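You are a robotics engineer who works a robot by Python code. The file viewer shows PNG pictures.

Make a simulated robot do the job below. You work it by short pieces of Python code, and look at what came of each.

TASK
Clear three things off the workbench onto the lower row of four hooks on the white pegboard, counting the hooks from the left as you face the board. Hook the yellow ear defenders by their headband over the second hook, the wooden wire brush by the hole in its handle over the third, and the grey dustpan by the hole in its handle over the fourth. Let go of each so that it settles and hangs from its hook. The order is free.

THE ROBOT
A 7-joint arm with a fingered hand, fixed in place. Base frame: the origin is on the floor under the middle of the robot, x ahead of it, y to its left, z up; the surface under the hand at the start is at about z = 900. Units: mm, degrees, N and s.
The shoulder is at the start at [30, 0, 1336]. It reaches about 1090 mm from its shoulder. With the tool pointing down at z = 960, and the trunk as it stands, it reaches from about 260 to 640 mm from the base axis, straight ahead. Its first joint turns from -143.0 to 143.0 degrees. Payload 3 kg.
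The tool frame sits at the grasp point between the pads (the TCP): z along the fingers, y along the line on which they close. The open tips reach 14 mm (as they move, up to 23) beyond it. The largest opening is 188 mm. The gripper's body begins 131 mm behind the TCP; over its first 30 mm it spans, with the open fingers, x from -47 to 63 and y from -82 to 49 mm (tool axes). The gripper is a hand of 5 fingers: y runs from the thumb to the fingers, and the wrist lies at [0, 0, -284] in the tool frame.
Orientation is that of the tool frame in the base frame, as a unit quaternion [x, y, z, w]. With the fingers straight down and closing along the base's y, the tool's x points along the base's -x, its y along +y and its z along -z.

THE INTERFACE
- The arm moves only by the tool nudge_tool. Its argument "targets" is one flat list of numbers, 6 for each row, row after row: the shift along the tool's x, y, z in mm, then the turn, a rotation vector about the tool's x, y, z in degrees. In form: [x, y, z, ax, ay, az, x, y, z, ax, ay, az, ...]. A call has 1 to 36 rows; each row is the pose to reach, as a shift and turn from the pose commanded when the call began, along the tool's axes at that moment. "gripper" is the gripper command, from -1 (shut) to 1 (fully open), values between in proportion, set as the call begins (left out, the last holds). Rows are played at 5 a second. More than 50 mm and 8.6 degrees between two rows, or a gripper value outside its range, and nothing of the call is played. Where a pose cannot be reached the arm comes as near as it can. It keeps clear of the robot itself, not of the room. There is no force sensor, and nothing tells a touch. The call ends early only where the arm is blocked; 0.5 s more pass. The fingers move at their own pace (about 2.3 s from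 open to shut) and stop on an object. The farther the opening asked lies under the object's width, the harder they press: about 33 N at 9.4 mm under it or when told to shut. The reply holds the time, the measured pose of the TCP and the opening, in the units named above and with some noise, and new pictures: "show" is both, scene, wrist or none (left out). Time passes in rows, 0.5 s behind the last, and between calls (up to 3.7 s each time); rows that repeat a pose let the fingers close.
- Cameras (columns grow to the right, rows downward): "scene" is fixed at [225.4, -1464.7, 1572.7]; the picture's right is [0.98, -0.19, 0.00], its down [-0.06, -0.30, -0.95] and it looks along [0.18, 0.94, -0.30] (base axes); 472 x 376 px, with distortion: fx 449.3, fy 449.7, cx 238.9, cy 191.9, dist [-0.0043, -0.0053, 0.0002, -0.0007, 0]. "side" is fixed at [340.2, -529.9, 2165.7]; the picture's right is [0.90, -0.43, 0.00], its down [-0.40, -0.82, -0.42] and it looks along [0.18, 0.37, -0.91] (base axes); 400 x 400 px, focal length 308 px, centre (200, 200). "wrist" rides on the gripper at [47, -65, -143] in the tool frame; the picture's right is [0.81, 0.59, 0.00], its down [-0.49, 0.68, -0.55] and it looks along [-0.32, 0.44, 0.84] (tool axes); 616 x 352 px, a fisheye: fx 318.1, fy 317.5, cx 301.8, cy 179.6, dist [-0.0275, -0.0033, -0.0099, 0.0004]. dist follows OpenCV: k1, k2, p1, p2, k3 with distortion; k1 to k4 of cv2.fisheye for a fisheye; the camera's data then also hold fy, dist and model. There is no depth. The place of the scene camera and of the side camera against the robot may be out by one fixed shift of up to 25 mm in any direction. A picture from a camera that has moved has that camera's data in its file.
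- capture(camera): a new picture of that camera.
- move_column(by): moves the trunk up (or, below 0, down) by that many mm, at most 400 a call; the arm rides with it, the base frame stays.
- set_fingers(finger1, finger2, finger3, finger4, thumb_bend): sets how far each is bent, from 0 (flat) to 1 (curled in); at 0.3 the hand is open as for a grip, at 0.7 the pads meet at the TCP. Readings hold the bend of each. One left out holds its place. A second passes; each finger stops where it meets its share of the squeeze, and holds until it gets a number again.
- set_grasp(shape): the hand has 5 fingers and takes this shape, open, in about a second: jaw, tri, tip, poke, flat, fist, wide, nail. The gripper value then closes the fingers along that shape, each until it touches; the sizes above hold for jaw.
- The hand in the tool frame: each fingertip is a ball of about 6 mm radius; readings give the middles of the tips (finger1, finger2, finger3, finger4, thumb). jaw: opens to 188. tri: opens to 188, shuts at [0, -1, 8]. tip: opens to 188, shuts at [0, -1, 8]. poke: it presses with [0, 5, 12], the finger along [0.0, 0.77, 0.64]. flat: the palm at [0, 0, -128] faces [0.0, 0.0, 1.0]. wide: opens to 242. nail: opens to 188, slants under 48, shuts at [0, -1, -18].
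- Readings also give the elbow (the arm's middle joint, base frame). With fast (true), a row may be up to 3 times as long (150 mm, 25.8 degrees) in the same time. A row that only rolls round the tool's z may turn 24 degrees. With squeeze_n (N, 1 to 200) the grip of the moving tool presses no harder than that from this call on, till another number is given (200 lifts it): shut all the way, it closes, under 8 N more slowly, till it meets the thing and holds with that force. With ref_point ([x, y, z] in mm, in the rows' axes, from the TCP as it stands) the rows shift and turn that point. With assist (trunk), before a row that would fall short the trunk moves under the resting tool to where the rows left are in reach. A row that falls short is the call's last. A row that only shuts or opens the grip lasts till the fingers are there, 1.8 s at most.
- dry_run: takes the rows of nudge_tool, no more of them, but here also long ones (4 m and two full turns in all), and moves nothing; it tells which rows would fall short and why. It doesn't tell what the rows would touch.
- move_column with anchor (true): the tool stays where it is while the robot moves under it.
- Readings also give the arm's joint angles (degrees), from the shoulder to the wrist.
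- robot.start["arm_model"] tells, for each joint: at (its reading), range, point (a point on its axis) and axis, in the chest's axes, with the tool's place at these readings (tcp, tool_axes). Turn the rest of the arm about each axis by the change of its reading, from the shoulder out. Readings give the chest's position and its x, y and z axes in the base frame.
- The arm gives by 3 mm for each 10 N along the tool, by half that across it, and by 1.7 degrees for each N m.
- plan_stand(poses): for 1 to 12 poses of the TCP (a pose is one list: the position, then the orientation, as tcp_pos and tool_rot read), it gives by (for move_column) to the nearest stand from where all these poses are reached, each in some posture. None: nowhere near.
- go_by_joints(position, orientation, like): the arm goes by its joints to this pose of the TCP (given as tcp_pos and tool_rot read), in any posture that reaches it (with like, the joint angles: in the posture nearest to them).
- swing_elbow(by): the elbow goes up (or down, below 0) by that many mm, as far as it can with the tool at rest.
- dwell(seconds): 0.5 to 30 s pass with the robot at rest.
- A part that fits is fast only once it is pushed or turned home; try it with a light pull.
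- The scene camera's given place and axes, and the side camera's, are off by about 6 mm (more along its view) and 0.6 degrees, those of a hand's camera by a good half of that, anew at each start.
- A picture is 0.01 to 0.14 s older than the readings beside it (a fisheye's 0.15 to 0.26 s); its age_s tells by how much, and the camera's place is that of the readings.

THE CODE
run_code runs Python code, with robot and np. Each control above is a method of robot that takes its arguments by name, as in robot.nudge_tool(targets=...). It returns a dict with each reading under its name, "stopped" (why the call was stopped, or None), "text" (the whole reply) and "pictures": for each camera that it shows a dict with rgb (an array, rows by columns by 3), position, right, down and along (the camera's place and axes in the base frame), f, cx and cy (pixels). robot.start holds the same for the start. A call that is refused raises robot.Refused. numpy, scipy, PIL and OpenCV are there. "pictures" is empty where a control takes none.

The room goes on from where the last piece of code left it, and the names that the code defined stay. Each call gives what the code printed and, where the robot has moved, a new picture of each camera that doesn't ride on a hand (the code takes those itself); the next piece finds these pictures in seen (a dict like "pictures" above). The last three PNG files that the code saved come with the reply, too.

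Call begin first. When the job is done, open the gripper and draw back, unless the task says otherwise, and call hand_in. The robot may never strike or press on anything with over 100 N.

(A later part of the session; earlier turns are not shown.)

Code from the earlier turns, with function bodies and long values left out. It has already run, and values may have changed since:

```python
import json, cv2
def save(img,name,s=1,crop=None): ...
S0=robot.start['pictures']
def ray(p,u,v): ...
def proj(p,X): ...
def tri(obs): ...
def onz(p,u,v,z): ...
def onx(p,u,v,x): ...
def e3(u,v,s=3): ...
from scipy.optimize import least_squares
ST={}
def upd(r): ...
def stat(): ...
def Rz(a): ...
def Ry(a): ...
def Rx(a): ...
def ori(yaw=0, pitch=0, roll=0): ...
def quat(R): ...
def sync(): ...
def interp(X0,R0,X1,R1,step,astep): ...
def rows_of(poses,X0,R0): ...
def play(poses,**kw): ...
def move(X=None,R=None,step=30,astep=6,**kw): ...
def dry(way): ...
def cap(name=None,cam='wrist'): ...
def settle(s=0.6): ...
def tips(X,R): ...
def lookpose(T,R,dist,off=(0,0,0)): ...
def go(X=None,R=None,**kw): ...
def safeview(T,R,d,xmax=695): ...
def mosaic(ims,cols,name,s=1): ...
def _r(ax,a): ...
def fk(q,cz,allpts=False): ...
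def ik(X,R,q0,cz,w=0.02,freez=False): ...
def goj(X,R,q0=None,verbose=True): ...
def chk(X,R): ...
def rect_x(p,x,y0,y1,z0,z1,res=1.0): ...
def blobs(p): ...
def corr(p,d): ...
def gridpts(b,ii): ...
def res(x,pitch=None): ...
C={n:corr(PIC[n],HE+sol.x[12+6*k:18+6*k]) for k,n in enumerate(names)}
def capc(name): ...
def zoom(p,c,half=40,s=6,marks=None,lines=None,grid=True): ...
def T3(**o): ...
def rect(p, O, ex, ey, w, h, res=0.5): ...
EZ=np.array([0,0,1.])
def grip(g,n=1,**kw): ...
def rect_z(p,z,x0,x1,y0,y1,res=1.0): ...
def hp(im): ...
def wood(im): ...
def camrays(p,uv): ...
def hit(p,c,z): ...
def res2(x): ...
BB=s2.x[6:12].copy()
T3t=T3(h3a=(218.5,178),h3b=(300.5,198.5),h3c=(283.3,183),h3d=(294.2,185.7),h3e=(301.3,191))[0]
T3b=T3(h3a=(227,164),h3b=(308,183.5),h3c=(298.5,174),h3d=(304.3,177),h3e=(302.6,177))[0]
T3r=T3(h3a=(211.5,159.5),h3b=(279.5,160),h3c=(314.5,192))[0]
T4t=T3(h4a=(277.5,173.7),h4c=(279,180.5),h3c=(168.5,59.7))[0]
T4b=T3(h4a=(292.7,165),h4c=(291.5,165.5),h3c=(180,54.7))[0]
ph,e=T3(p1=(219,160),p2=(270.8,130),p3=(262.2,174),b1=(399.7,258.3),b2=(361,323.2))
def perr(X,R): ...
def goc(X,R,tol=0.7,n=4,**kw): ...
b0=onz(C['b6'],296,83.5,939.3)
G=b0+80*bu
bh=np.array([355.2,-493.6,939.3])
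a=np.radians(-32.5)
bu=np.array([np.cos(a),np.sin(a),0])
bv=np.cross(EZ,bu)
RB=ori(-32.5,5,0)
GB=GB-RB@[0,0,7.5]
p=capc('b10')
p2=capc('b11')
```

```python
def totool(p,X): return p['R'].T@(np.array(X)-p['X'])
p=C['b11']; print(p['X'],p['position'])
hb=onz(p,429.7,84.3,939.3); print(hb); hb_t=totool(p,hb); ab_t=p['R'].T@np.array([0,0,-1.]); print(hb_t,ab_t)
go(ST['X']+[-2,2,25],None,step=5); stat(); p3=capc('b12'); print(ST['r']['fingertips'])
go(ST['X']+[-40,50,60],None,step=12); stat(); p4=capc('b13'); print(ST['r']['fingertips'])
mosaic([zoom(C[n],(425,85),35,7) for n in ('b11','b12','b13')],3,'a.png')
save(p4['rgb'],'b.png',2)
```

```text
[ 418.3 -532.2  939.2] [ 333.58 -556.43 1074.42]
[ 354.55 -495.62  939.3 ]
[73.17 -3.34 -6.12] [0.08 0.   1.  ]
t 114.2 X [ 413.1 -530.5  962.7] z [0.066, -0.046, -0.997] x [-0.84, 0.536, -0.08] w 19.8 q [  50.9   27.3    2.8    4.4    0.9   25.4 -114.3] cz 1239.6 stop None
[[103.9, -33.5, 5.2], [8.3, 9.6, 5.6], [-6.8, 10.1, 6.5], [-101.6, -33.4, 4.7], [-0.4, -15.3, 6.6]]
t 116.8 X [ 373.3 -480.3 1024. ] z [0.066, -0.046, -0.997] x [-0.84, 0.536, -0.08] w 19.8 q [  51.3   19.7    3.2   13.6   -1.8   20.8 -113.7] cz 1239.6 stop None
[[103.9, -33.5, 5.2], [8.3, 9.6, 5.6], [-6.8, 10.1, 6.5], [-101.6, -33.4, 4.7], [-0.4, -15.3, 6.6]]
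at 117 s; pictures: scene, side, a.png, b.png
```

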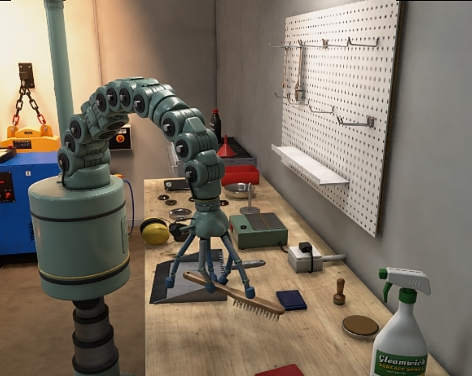

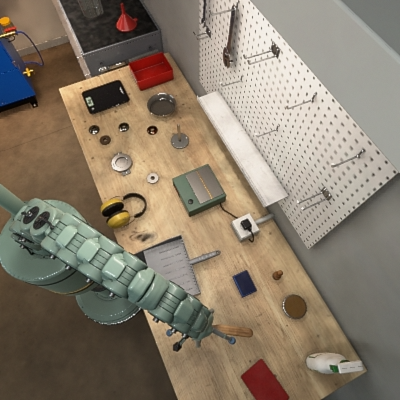

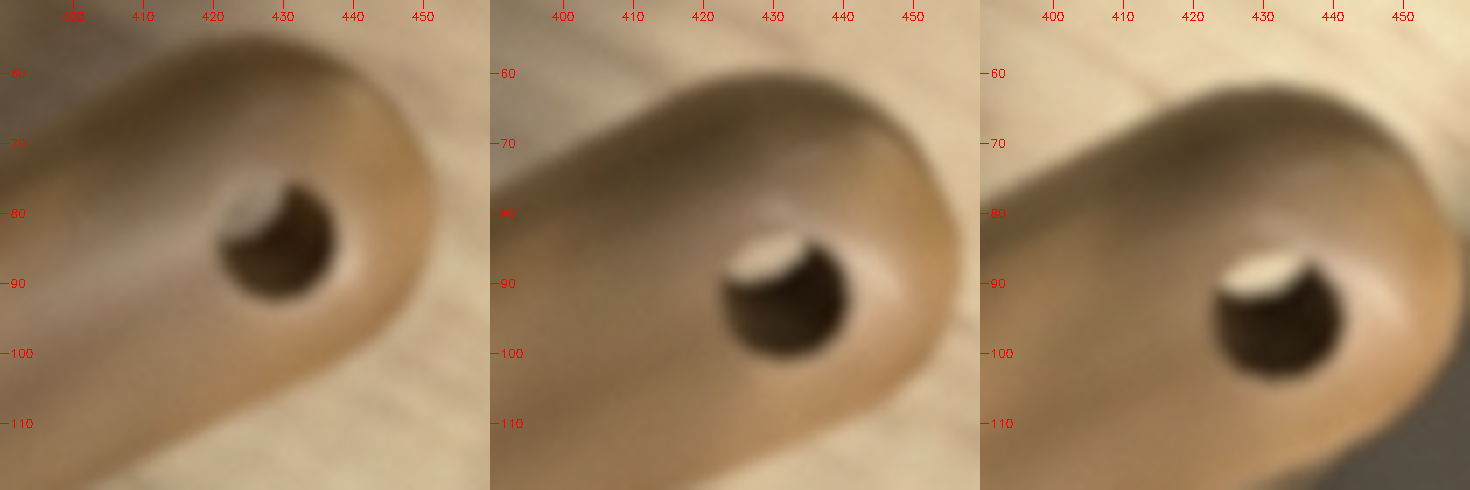

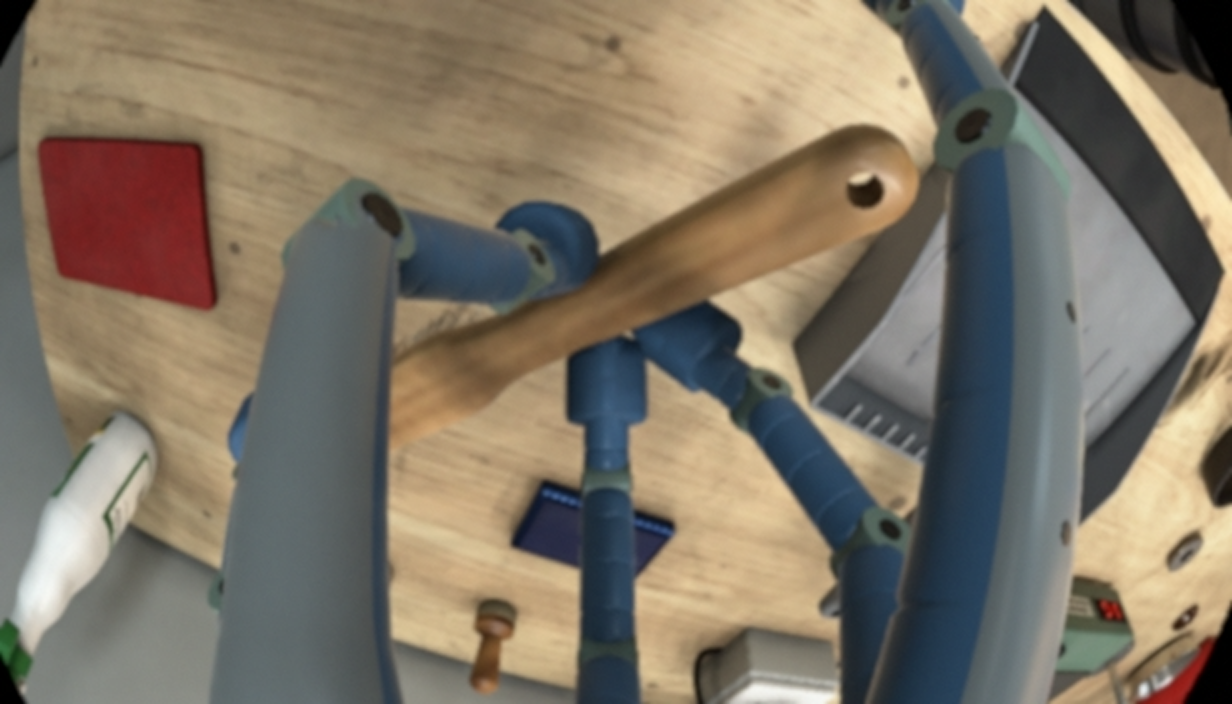

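```python
settle(3); capc('b14'); settle(3); capc('b15')
mosaic([zoom(C[n],(425,85),35,7) for n in ('b13','b14','b15')],3,'a.png')
p=cap(cam='scene'); save(zoom(p,(230,285),60,8),'b.png')
```

```text
at 123 s; pictures: scene, side, a.png, b.png
```

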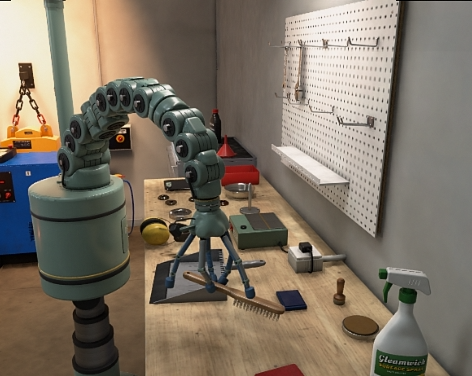

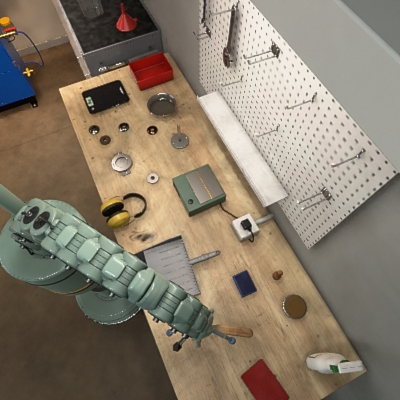

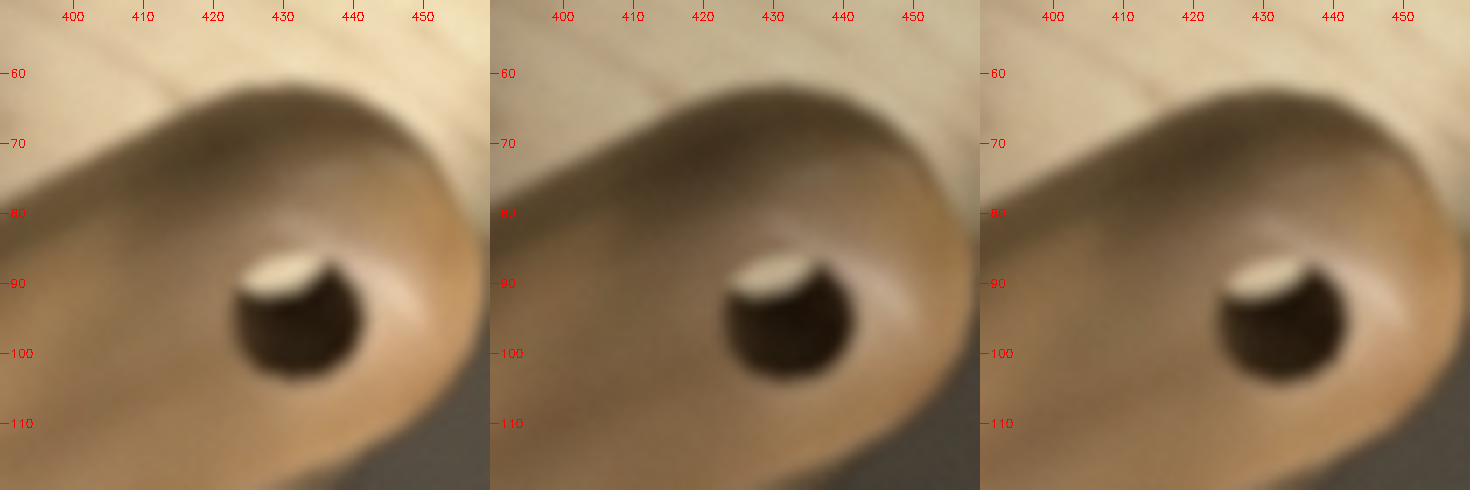

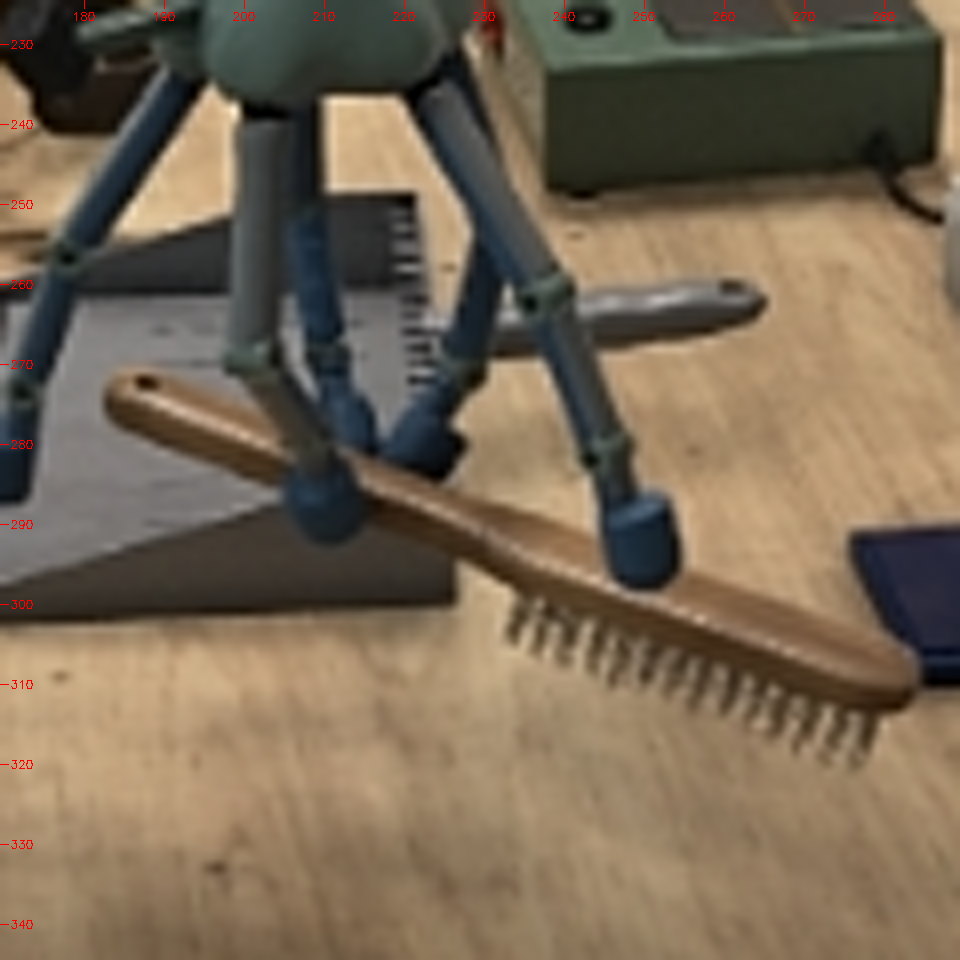

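```python
p=C['b15']
def toworld(p,x): return p['X']+p['R']@np.array(x)
piv=np.array([0,-2,3.])
for s in (6,8,10,12,14):
    h=piv+Ry(s)@(hb_t-piv); print(s,h,proj(p,toworld(p,h)))
```

```text
6 [ 71.82  -3.34 -13.72] [[433.22  90.1 ]]
8 [ 71.19  -3.34 -16.21] [[434.19  92.62]]
10 [ 70.48  -3.34 -18.69] [[434.99  95.31]]
12 [ 69.68  -3.34 -21.13] [[435.62  98.18]]
14 [ 68.79  -3.34 -23.55] [[436.07 101.22]]
at 123 s; pictures: none, as the robot has not moved
```

```python
h=piv+Ry(10)@(hb_t-piv)
R=ori(-32.5,14.5,0); X=np.array([285,-450,939.3])-R@h; print(X,tips(X,R))
if chk(X+[0,0,30],R):
    go(X+[0,0,30],R,step=12,astep=3); capc('s0'); go(X+[0,0,6],R,step=5); goc(X,R,step=2,n=1); stat(); capc('s1')
    p=cap(cam='scene'); save(zoom(p,(225,300),60,7),'b.png')
    mosaic([zoom(C[n],(425,85),35,7) for n in ('b15','s0','s1')],3,'a.png')
```

```text
[ 348.29 -486.36  938.85] [[ 246.55 -461.26  907.81]
 [ 348.57 -474.33  931.36]
 [ 360.64 -482.25  934.26]
 [ 414.29 -568.01  959.74]
 [ 341.79 -500.36  932.56]]
err [ 0.79  0.94 -0.55] [-0.22 -0.19  0.05]
t 130.3 X [ 347.5 -487.3  939.4] z [0.208, -0.131, -0.969] x [-0.817, 0.522, -0.246] w 20.9 q [  51.3   19.6    9.4   19.6   -2.3    9.8 -124. ] cz 1239.6 stop None
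at 130 s; pictures: scene, side, b.png, a.png
```

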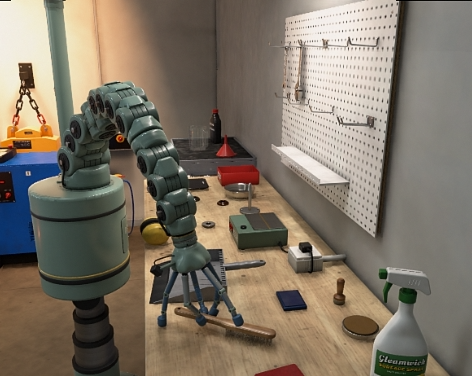

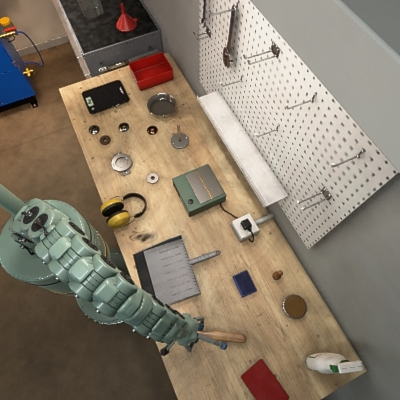

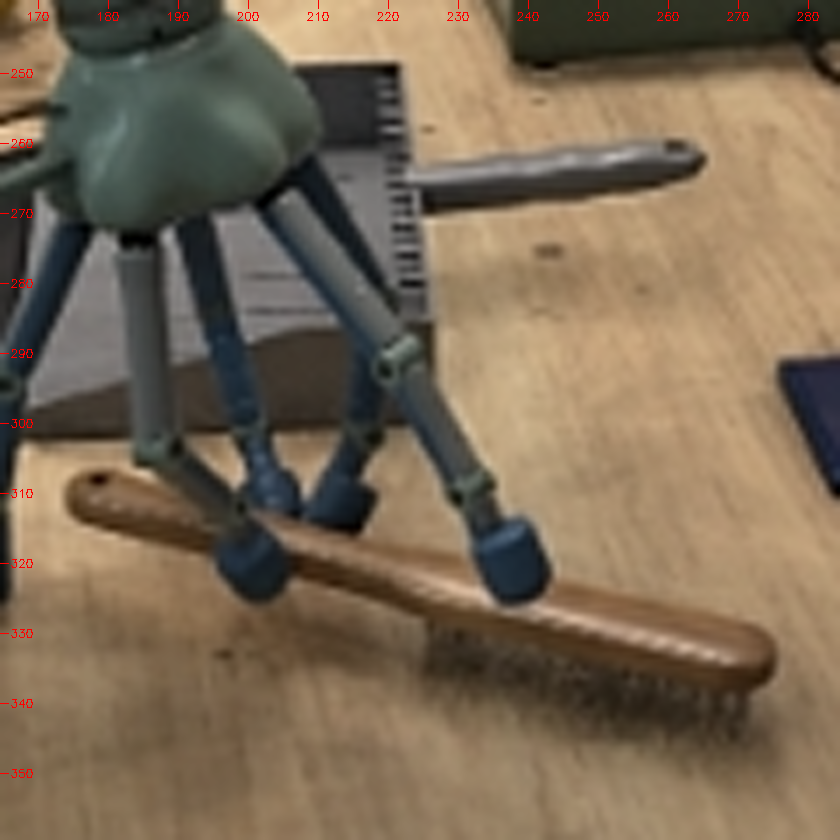

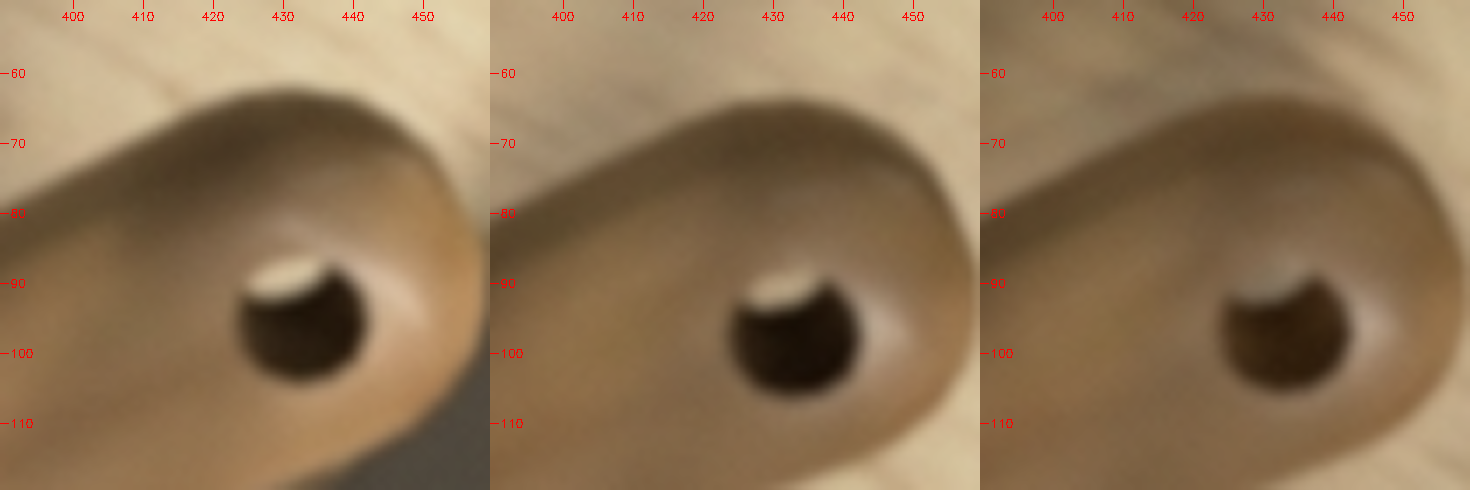

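```python
grip(-0.4,n=4); settle(); 
go(ST['X']+[0,0,70],ori(-32.5,8,0),step=10)
r=upd(robot.set_grasp(shape='jaw')); settle(); 
RB=ori(-32.5,0,0)
go([375,-507,1000],RB); stat(); p=capc('b16')
go([375,-507,1000],ori(0,0,-95)); stat(); p2=capc('b17')
bh=np.array([285,-450,939.3])
mosaic([rect(q,bh+bu*120-EZ*0,bu,bv,320,70,0.25) for q in (p,p2)],1,'a.png'); mosaic([p['rgb'],p2['rgb']],2,'b.png',1.2)
```

```text
t 138.2 X [ 375.5 -506.9 1000.3] z [-0.003, 0.003, -1.0] x [-0.844, 0.536, 0.004] w 187.0 q [  49.9   24.4    4.     6.9   -2.5   26.4 -114.8] cz 1239.6 stop None
t 141.4 X [ 375.6 -506.5  999.8] z [0.0, 0.0, -1.0] x [0.086, 0.996, 0.0] w 187.0 q [ 43.   24.4   8.8   6.4  -5.1  26.8 -54.2] cz 1237.1 stop None
at 141 s; pictures: scene, side, a.png, b.png
```

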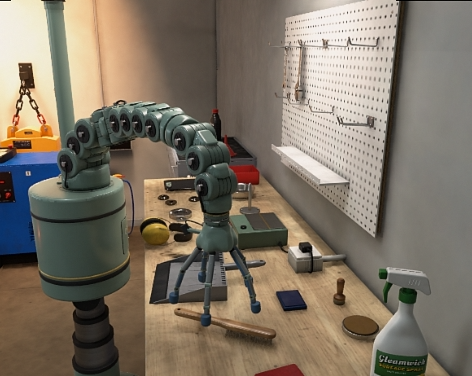

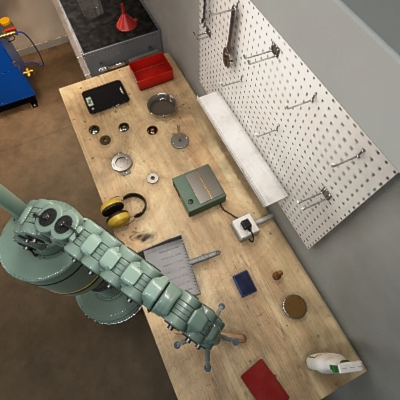

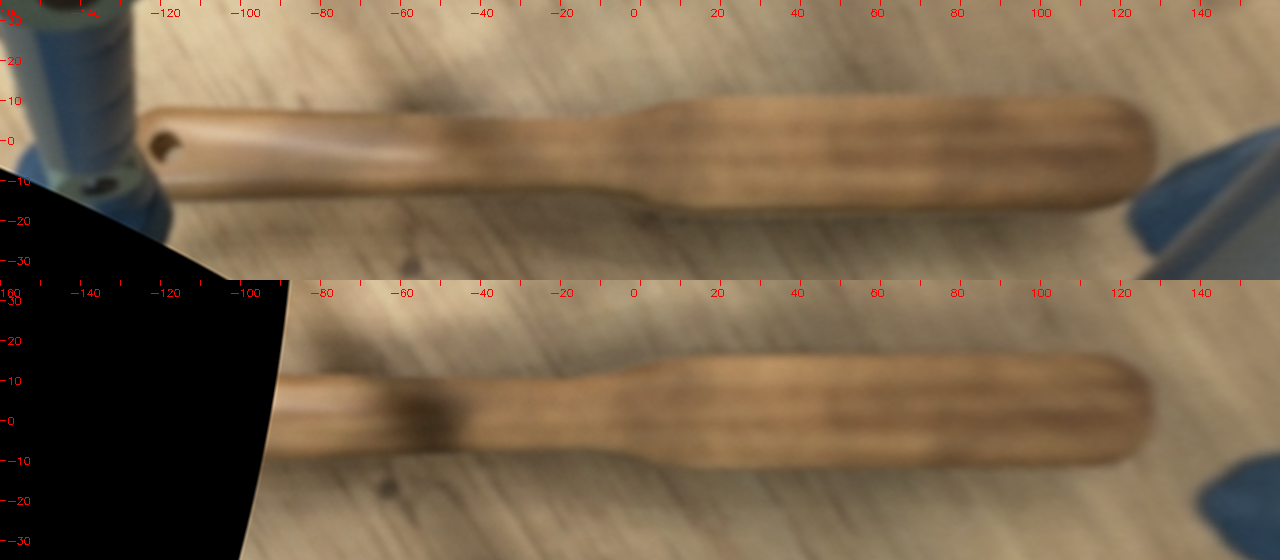

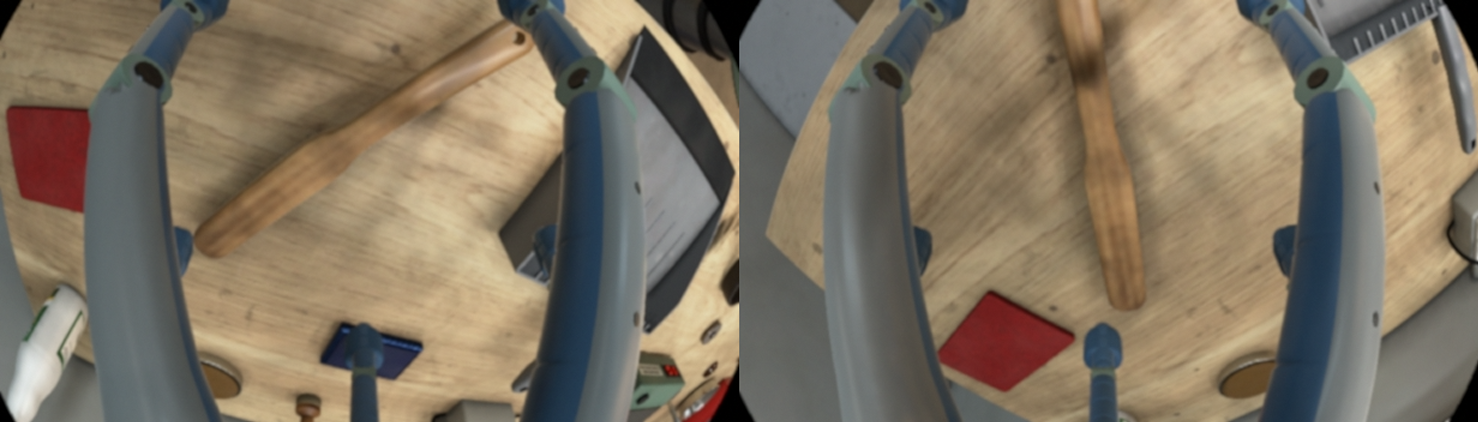

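```python
bh=bh+1.5*bu-1.3*bv
RB=ori(-32.3,0,0); bu=-RB[:,0]; bv=np.cross(EZ,bu)
GB=bh+106*bu+1.0*bv; GB[2]=938.5
go(GB+[0,0,50],RB); goc(GB,RB,step=10,n=2); stat(); p=capc('b18')
grip(0.0); grip(-1,n=5); settle(); stat(); print(ST['r']['fingertips'],ST['r']['bend'])
p2=capc('b19')
go(ST['X']+[0,0,30],None,step=6); stat(); p3=capc('b20'); print(ST['r']['fingertips'])
mosaic([p['rgb'],p2['rgb'],p3['rgb']],2,'a.png',1.4)
p=cap(cam='scene'); save(zoom(p,(225,300),60,7),'b.png')
```

```text
err [2.5 0.4 0.4] [ 0.16 -0.28  0.  ]
t 148.6 X [ 373.2 -508.1  938.1] z [-0.005, -0.003, -1.0] x [-0.845, 0.534, 0.003] w 187.0 q [  52.4   26.1    2.4    7.5   -1.3   23.9 -114.3] cz 1237.1 stop None
t 155.9 X [ 373.9 -508.2  938.2] z [-0.007, -0.002, -1.0] x [-0.845, 0.534, 0.005] w 14.2 q [  52.4   26.1    2.3    7.5   -1.3   23.9 -114.3] cz 1237.1 stop None
[[6.3, -2.8, 8.4], [18.0, 24.1, 5.9], [-21.1, 29.6, 7.4], [-7.0, -1.1, 8.4], [0.4, -1.0, 5.2]] [0.7, 0.61, 0.57, 0.69, 0.72]
t 157.8 X [ 374.1 -507.1  969.4] z [0.001, -0.004, -1.0] x [-0.846, 0.534, -0.003] w 14.2 q [  52.4   24.9    2.4    7.8   -1.4   24.6 -114.4] cz 1237.1 stop None
[[6.3, -2.8, 8.4], [18.0, 24.1, 5.9], [-21.1, 29.6, 7.4], [-7.0, -1.1, 8.4], [0.4, -1.0, 5.2]]
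at 158 s; pictures: scene, side, a.png, b.png
```

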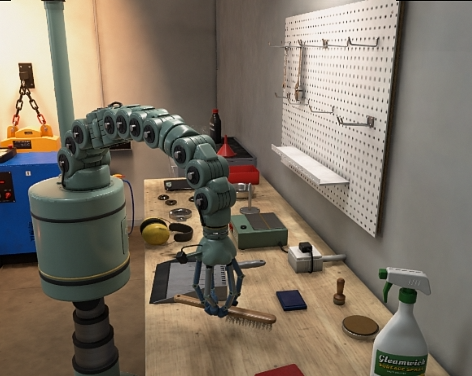

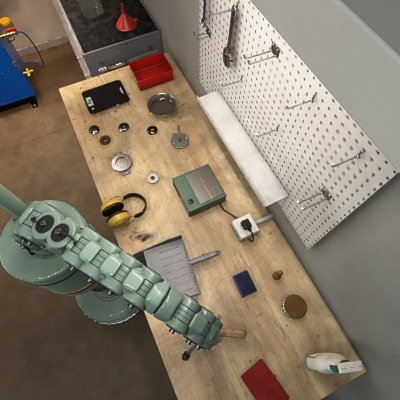

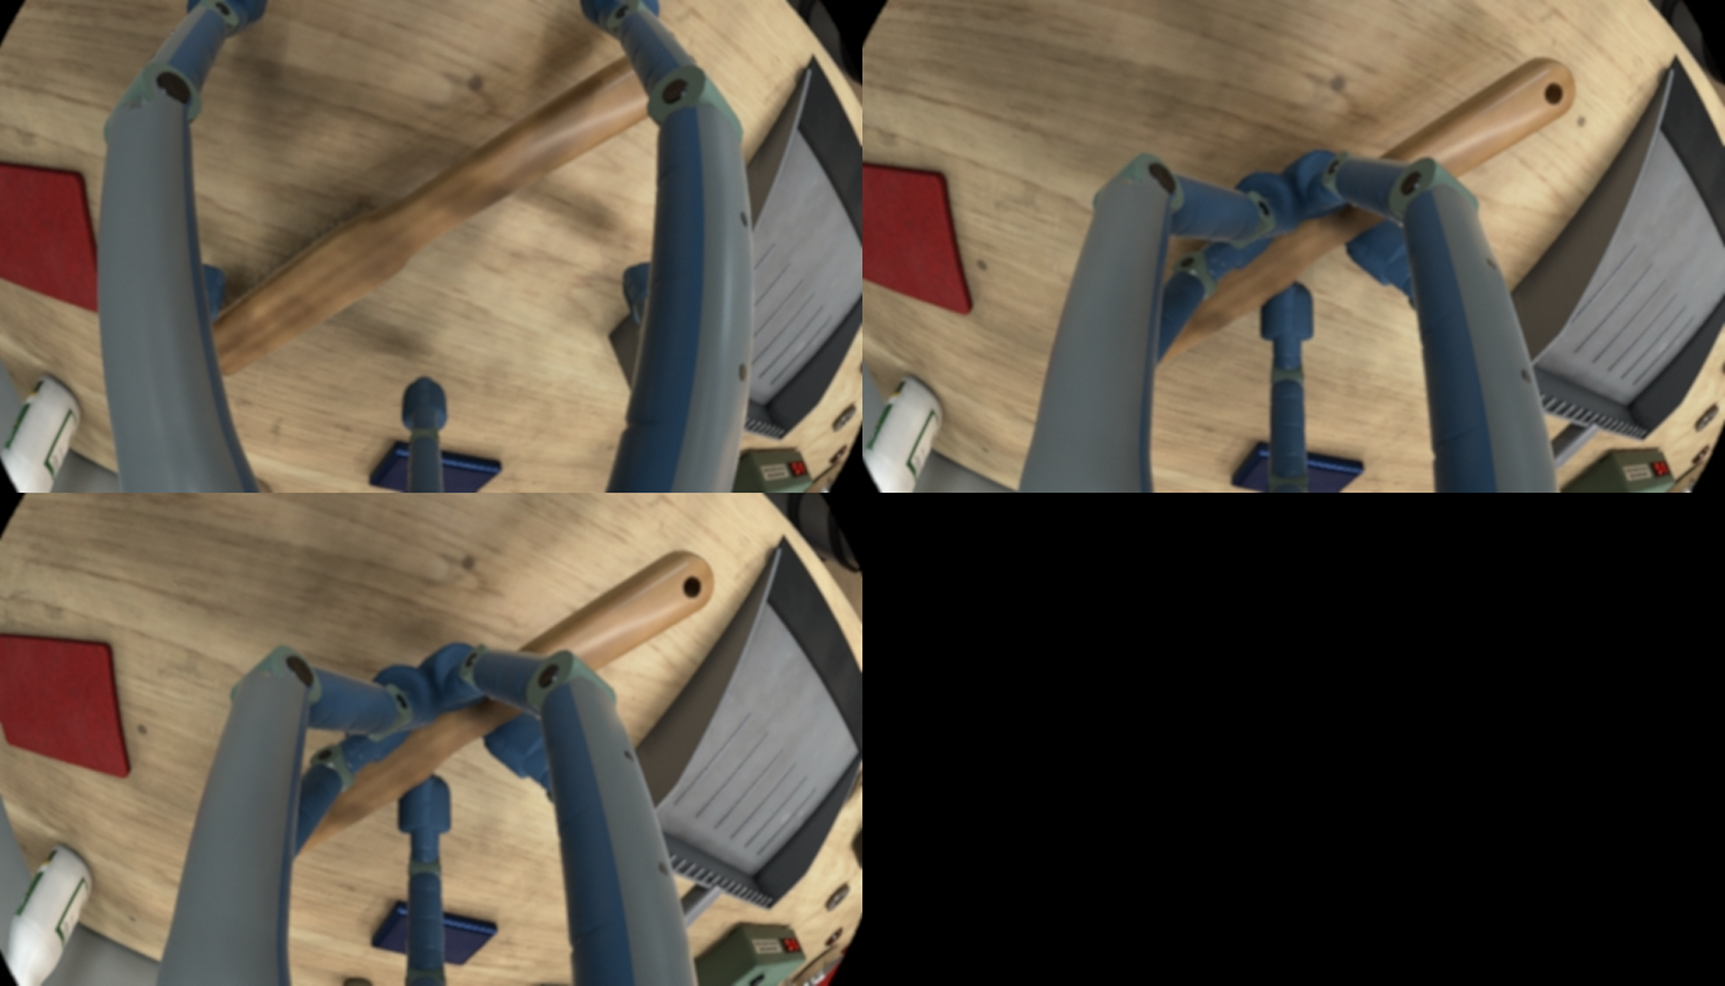

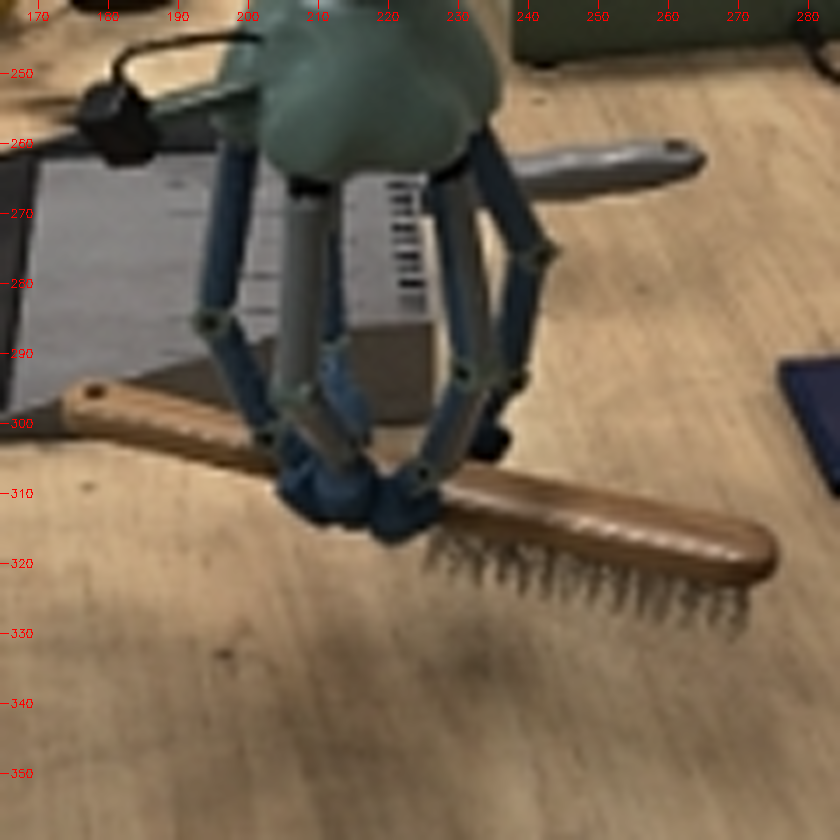

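```python
mosaic([zoom(C[n],(488,66),30,8) for n in ('b19','b20')]+[zoom(C['b11'],(425,85),30,8)],3,'a.png')
p=C['b19']; hb=onz(p,493.3,66.7,939.3); print(hb,totool(p,hb),totool(C['b18'],bh))
mosaic([rect(C['b19'],hb+bu*60-EZ*z,bu,bv,180,60,0.2) for z in (0,6)]+[rect(C['b11'],np.array([354.55,-495.62,939.3])+bu*60-EZ*z,bu,bv,180,60,0.2) for z in (0,6)],2,'b.png')
```

```text
[ 286.78 -439.33  939.3 ] [110.45  11.66  -0.65] [104.11   0.67  -0.92]
at 158 s; pictures: a.png, b.png
```

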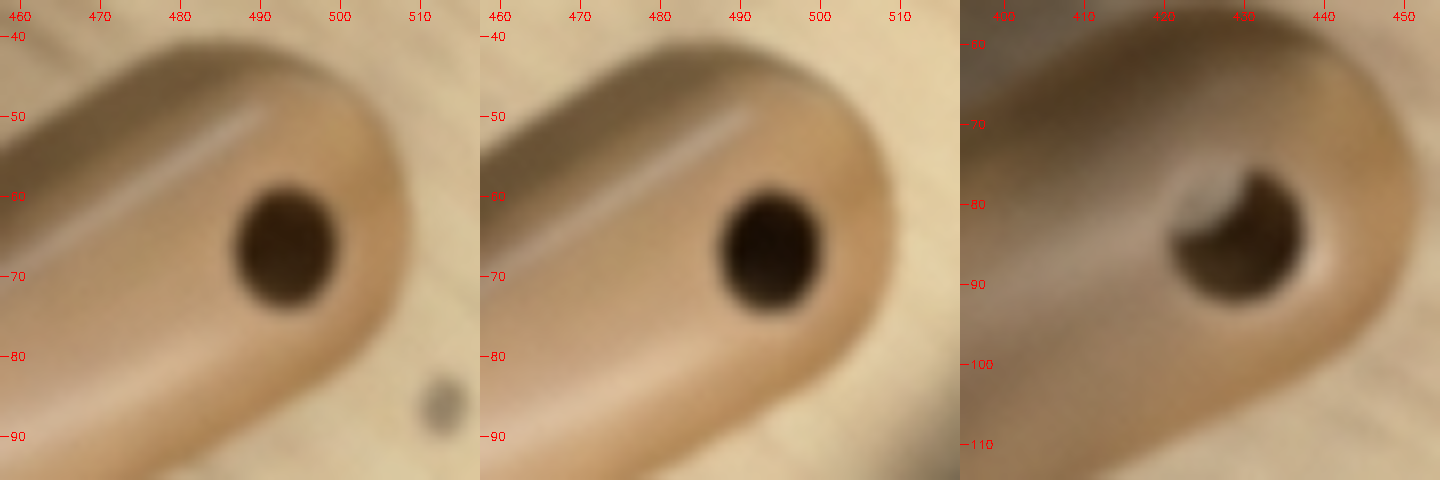

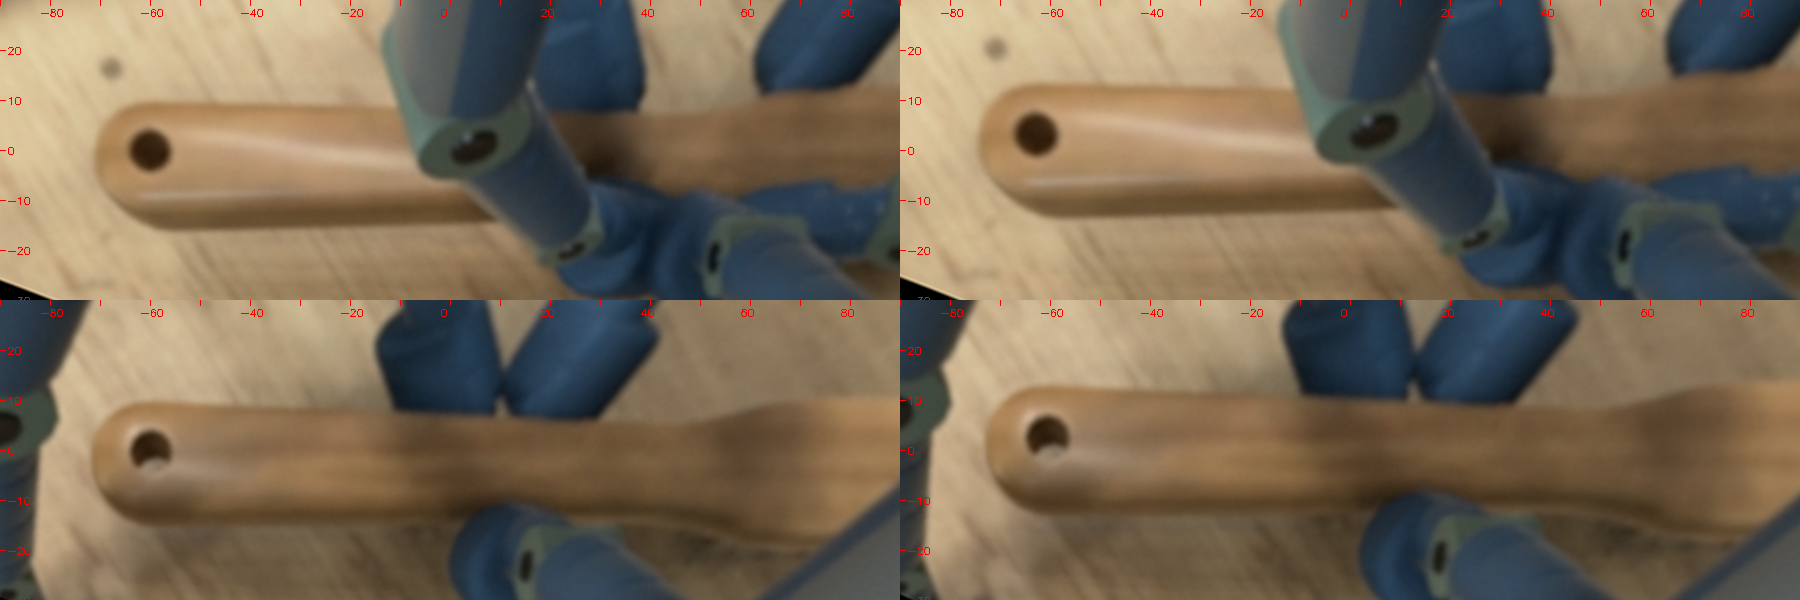

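```python
def capavg(cam,n=4):
    ps=[cap(cam=cam) for _ in range(n)]; p=dict(ps[0]); p['rgb']=np.mean([q['rgb'] for q in ps],0).round().astype(np.uint8); return p
sa=capavg('scene'); sb=capavg('side')
bh0=np.array([312.46,-439.23,939.27])
mosaic([zoom(S0['scene'],(189,306),12,20),zoom(S0['scene'],(262,262),12,20),zoom(sa,(178,296),12,20),zoom(S0['side'],(181,323),12,20),zoom(S0['side'],(218,252),12,20),zoom(sb,(178,330),12,20)],3,'a.png')
mosaic([zoom(sa,(345,119),15,16),zoom(sa,(321,110),15,16),zoom(sa,(370,121),15,16),zoom(sb,(301,205),15,16),zoom(sb,(267,132),15,16),zoom(sb,(326,194),15,16)],3,'b.png')
```

```text
at 158 s; pictures: a.png, b.png
```

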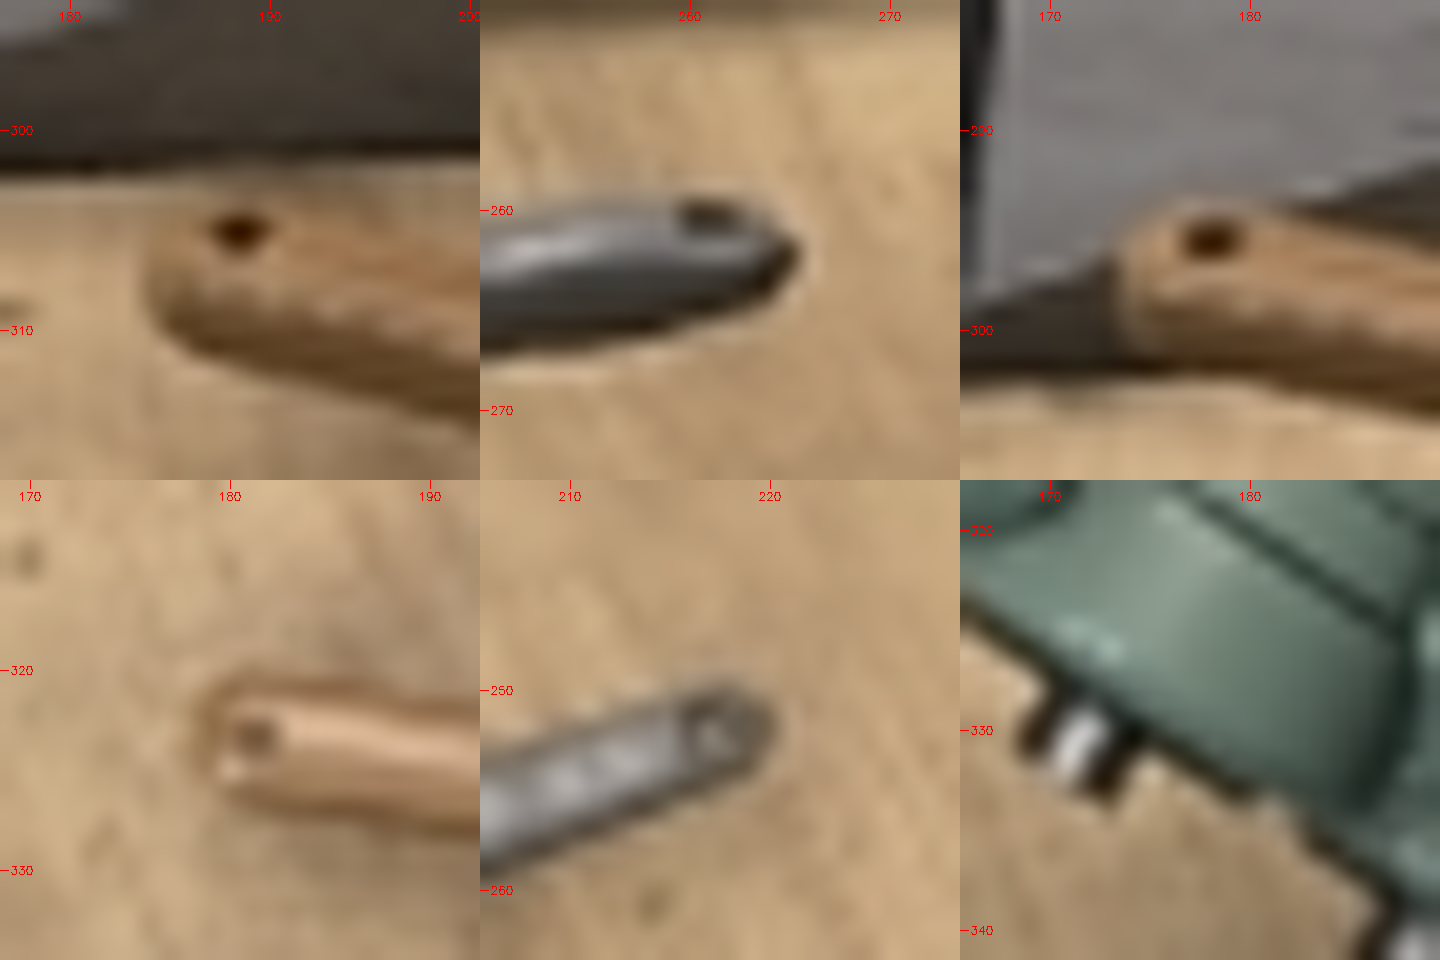

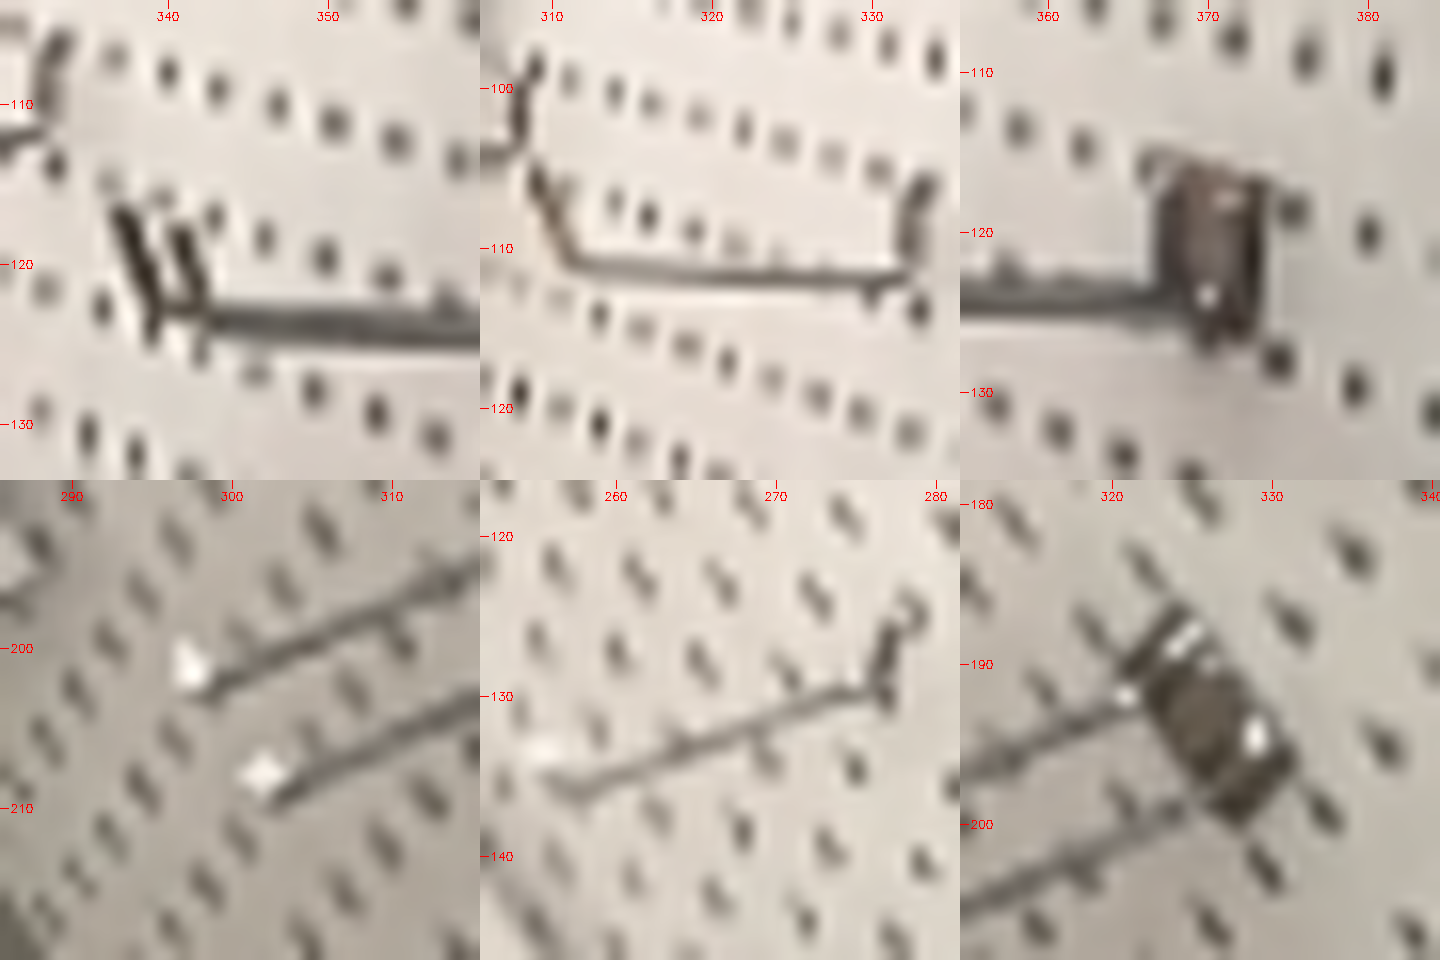

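```python
T4Lt=T3(h4a=(292.7,186.8),h4c=(296.8,200.5),h3c=(174,65.7))[0];T4Lb=T3(h4a=(307.5,177.8),h4c=(309,185),h3c=(185.5,61))[0]
def fitcam(p,Ps,uv,grid=None):
    Ps=np.array(Ps);uv=np.array(uv)
    f=lambda d:np.r_[((proj(corr(p,d),Ps)-uv)/0.3).ravel(),d/np.array([20,20,20,.7,.7,.7])]
    s=least_squares(f,np.zeros(6),loss='soft_l1'); return s.x,proj(corr(p,s.x),Ps)-uv
Psc=[T3t,T3b,T3r,T4Lt,T4Lb,T4t,T4b,bh0,ph]
Usc=[(309,105.7),(311.3,111),(332,111.8),(337.2,116.7),(339.6,122.8),(340.8,117.9),(342.8,123.6),(188.5,305.1),(260.9,260.3)]
DSC,e=fitcam(S0['scene'],Psc,Usc); print(DSC,e.T)
Psd=[T3b,T3r,T4Lb,T4b,bh0,ph]; Usd=[(257.2,136.3),(276.3,129.7),(298.3,202.9),(302.6,209.4),(181.2,323.3),(217,251.8)]
DSD,e=fitcam(S0['side'],Psd,Usd); print(DSD,e.T)
# add pegboard holes
def addgrid(p,d,Ps,Us,box):
    g=p['rgb'].astype(float).mean(2); dk=cv2.medianBlur(g.astype(np.uint8),7)-g
    P2=[];U2=[]
    for i in range(box[0],box[1]):
        for j in range(box[2],box[3]):
            P=gridpts(BB,np.array([[i,j]]))[0]; u,v=proj(corr(p,d),P)[0]; iu,iv=int(round(u)),int(round(v))
            if not(3<iu<g.shape[1]-4 and 3<iv<g.shape[0]-4): continue
            w=np.clip(dk[iv-2:iv+3,iu-1:iu+2] if p is sa else dk[iv-2:iv+3,iu-2:iu+3],0,None)**2
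            if w.max()<30**2: continue
            yy,xx=np.mgrid[-2:3,-(w.shape[1]//2):w.shape[1]//2+1]; c=np.array([iu+(w*xx).sum()/w.sum(),iv+(w*yy).sum()/w.sum()])
            if np.linalg.norm(c-[u,v])<1.2: P2.append(P);U2.append(c)
    k=max(1,len(P2)//30); print('grid',len(P2))
    return fitcam(p,Ps+P2[::k],Us+U2[::k])
DSC,e=addgrid(sa,DSC,Psc,Usc,(-12,0,-5,8)); print(DSC,e[:9].T,e[9:].std(0),e[9:].mean(0))
DSD,e=addgrid(sb,DSD,Psd,Usd,(-12,6,-3,9)); print(DSD,e[:6].T,e[6:].std(0),e[6:].mean(0))
sa=corr(sa,DSC); sb=corr(sb,DSD)
X,e=tri([(C['b20'],493.9,67.1),(sa,178.0,295.5)]); print(X,e,totool(C['b20'],X))
```

```text
[ 5.19 -2.32  5.19 -0.27  0.55 -0.19] [[ 0.18  0.32 -0.23  0.05  0.07 -0.43  0.02  0.12 -0.23]
 [ 0.11 -0.02 -0.03 -0.11 -0.16 -0.14  0.44  0.03  0.04]]
[ 2.73 -4.3  11.24  0.14  0.05 -0.11] [[ 0.08 -0.    0.04 -0.09  0.07 -0.1 ]
 [ 0.21 -0.29 -0.04  0.03 -0.07  0.14]]
grid 152
[ 4.79  0.47  4.84 -0.15  0.57 -0.19] [[ 0.09  0.23 -0.33 -0.04 -0.02 -0.52 -0.07  0.1  -0.25]
 [ 0.3   0.17  0.16 -0.09 -0.15 -0.14  0.44 -0.01  0.13]] [0.14 0.15] [ 0.01 -0.02]
grid 213
[ 3.25 -5.01 12.18  0.1   0.06  0.04] [[-0.28 -0.36 -0.12 -0.24  0.16 -0.17]
 [ 0.01 -0.55 -0.25 -0.19  0.03  0.09]] [0.12 0.13] [0.03 0.02]
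[ 286.48 -438.6   969.99] [0.07 0.07] [110.66  11.14  -0.96]
at 158 s; pictures: none, as the robot has not moved
```

```python
from scipy.optimize import minimize
def wire2d(tip,bend,root):
    t,b,r=[np.array([a[0],a[2]]) for a in (tip,bend,root)]
    return np.vstack([t+(b-t)*k for k in np.linspace(0,1,60)]+[b+(r-b)*k for k in np.linspace(0,.5,100)[1:]])
def clear2d(c,p,W,D,L,rw=1.9):
    a=np.array([np.sin(np.radians(p)),-np.cos(np.radians(p))]); e=np.array([np.cos(np.radians(p)),np.sin(np.radians(p))])
    s=(W-c)@a; r=(W-c)@e
    dz=np.abs(s)-L/2; dr=D/2-np.abs(r)
    d=np.where(dz<=0,dr,np.where(dr>0,np.hypot(dz,dr),dz))
    return d.min()-rw
def plan2d(tip,bend,root,D,L,stations):
    W=wire2d(tip,bend,root); t,b,r=[np.array([a[0],a[2]]) for a in (tip,bend,root)]
    ut=(b-t)/np.linalg.norm(b-t); us=(r-b)/np.linalg.norm(r-b); out=[]
    for s,p in stations:
        c0=b+(ut*s if s<0 else us*s); e=np.array([np.cos(np.radians(p)),np.sin(np.radians(p))])
        os_=np.arange(-4,4,.1); cl=np.array([clear2d(c0+e*o,p,W,D,L) for o in os_]); ok=os_[cl>0]
        o=(ok.min()+ok.max())/2 if len(ok) else os_[cl.argmax()]
        out.append((s,p,c0+e*o,(ok.max()-ok.min())/2 if len(ok) else cl.max()))
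    return out
STN=[(-24,33),(-20,33),(-16,33),(-12,34),(-8,36),(-6,39),(-4,44),(-2,51),(0,58),(2,64),(4,69),(6,70),(8,70)]
PL=plan2d(T3t,T3b,T3r,8.2,12,STN)
for a in PL: print(a)
HB=np.array([110.7,11.1,-1.0]); HBm=HB+[0,0,6]
for cz in (1100,1150,1200):
    q=[7,10,0,10,0,25,80]
    for s,p,c,_ in [PL[0],PL[8],PL[-1]]:
        R=ori(0,p,180); q,e=ik(np.array([c[0],-84.5,c[1]])-R@HBm,R,q,cz); print(cz,p,q,round(e,1))
```

```text
(-24, 33, array([ 741.7, 1402.1]), np.float64(2.1000000000000014))
(-20, 33, array([ 743.76, 1398.68]), np.float64(1.9500000000000015))
(-16, 33, array([ 745.82, 1395.26]), np.float64(1.8000000000000014))
(-12, 34, array([ 747.84, 1391.81]), np.float64(1.6000000000000014))
(-8, 36, array([ 749.78, 1388.31]), np.float64(1.4000000000000012))
(-6, 39, array([ 750.74, 1386.56]), np.float64(1.1000000000000012))
(-4, 44, array([ 751.93, 1385.02]), np.float64(0.8000000000000009))
(-2, 51, array([ 753.28, 1383.8 ]), np.float64(0.4500000000000006))
(0, 58, array([ 754.63, 1382.88]), np.float64(0.3500000000000001))
(2, 64, array([ 756.06, 1382.05]), np.float64(0.4500000000000006))
(4, 69, array([ 757.78, 1381.46]), np.float64(0.5000000000000002))
(6, 70, array([ 759.65, 1381.02]), np.float64(0.3500000000000003))
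(8, 70, array([ 761.63, 1380.86]), np.float64(0.3000000000000005))
1100 33 [ 9.33 15.56  0.43 -4.18  5.52 39.   83.85] 2.4
1100 58 [-109.4     4.84   36.    -15.95  -60.22   22.52   45.51] 0.1
1100 70 [-119.16    0.92   36.    -17.    -56.31   17.03   35.29] 27.4
1150 33 [ 7.8  10.25  1.05  7.07  3.31 29.44 81.47] 0.0
1150 58 [ 5.26  4.44  5.81 23.56  2.53  5.02 73.77] 0.0
1150 70 [ 3.69  5.19 10.85 27.06 -7.06 -4.29 73.99] 0.0
1200 33 [ 7.65  8.59  1.26 12.24  2.98 24.22 80.53] 0.0
1200 58 [ 5.13  5.04  7.41 25.77 -0.92  1.48 74.03] 0.0
1200 70 [  5.46   6.52  10.65  28.73 -11.8   -7.68  77.64] 0.0
at 158 s; pictures: none, as the robot has not moved
```

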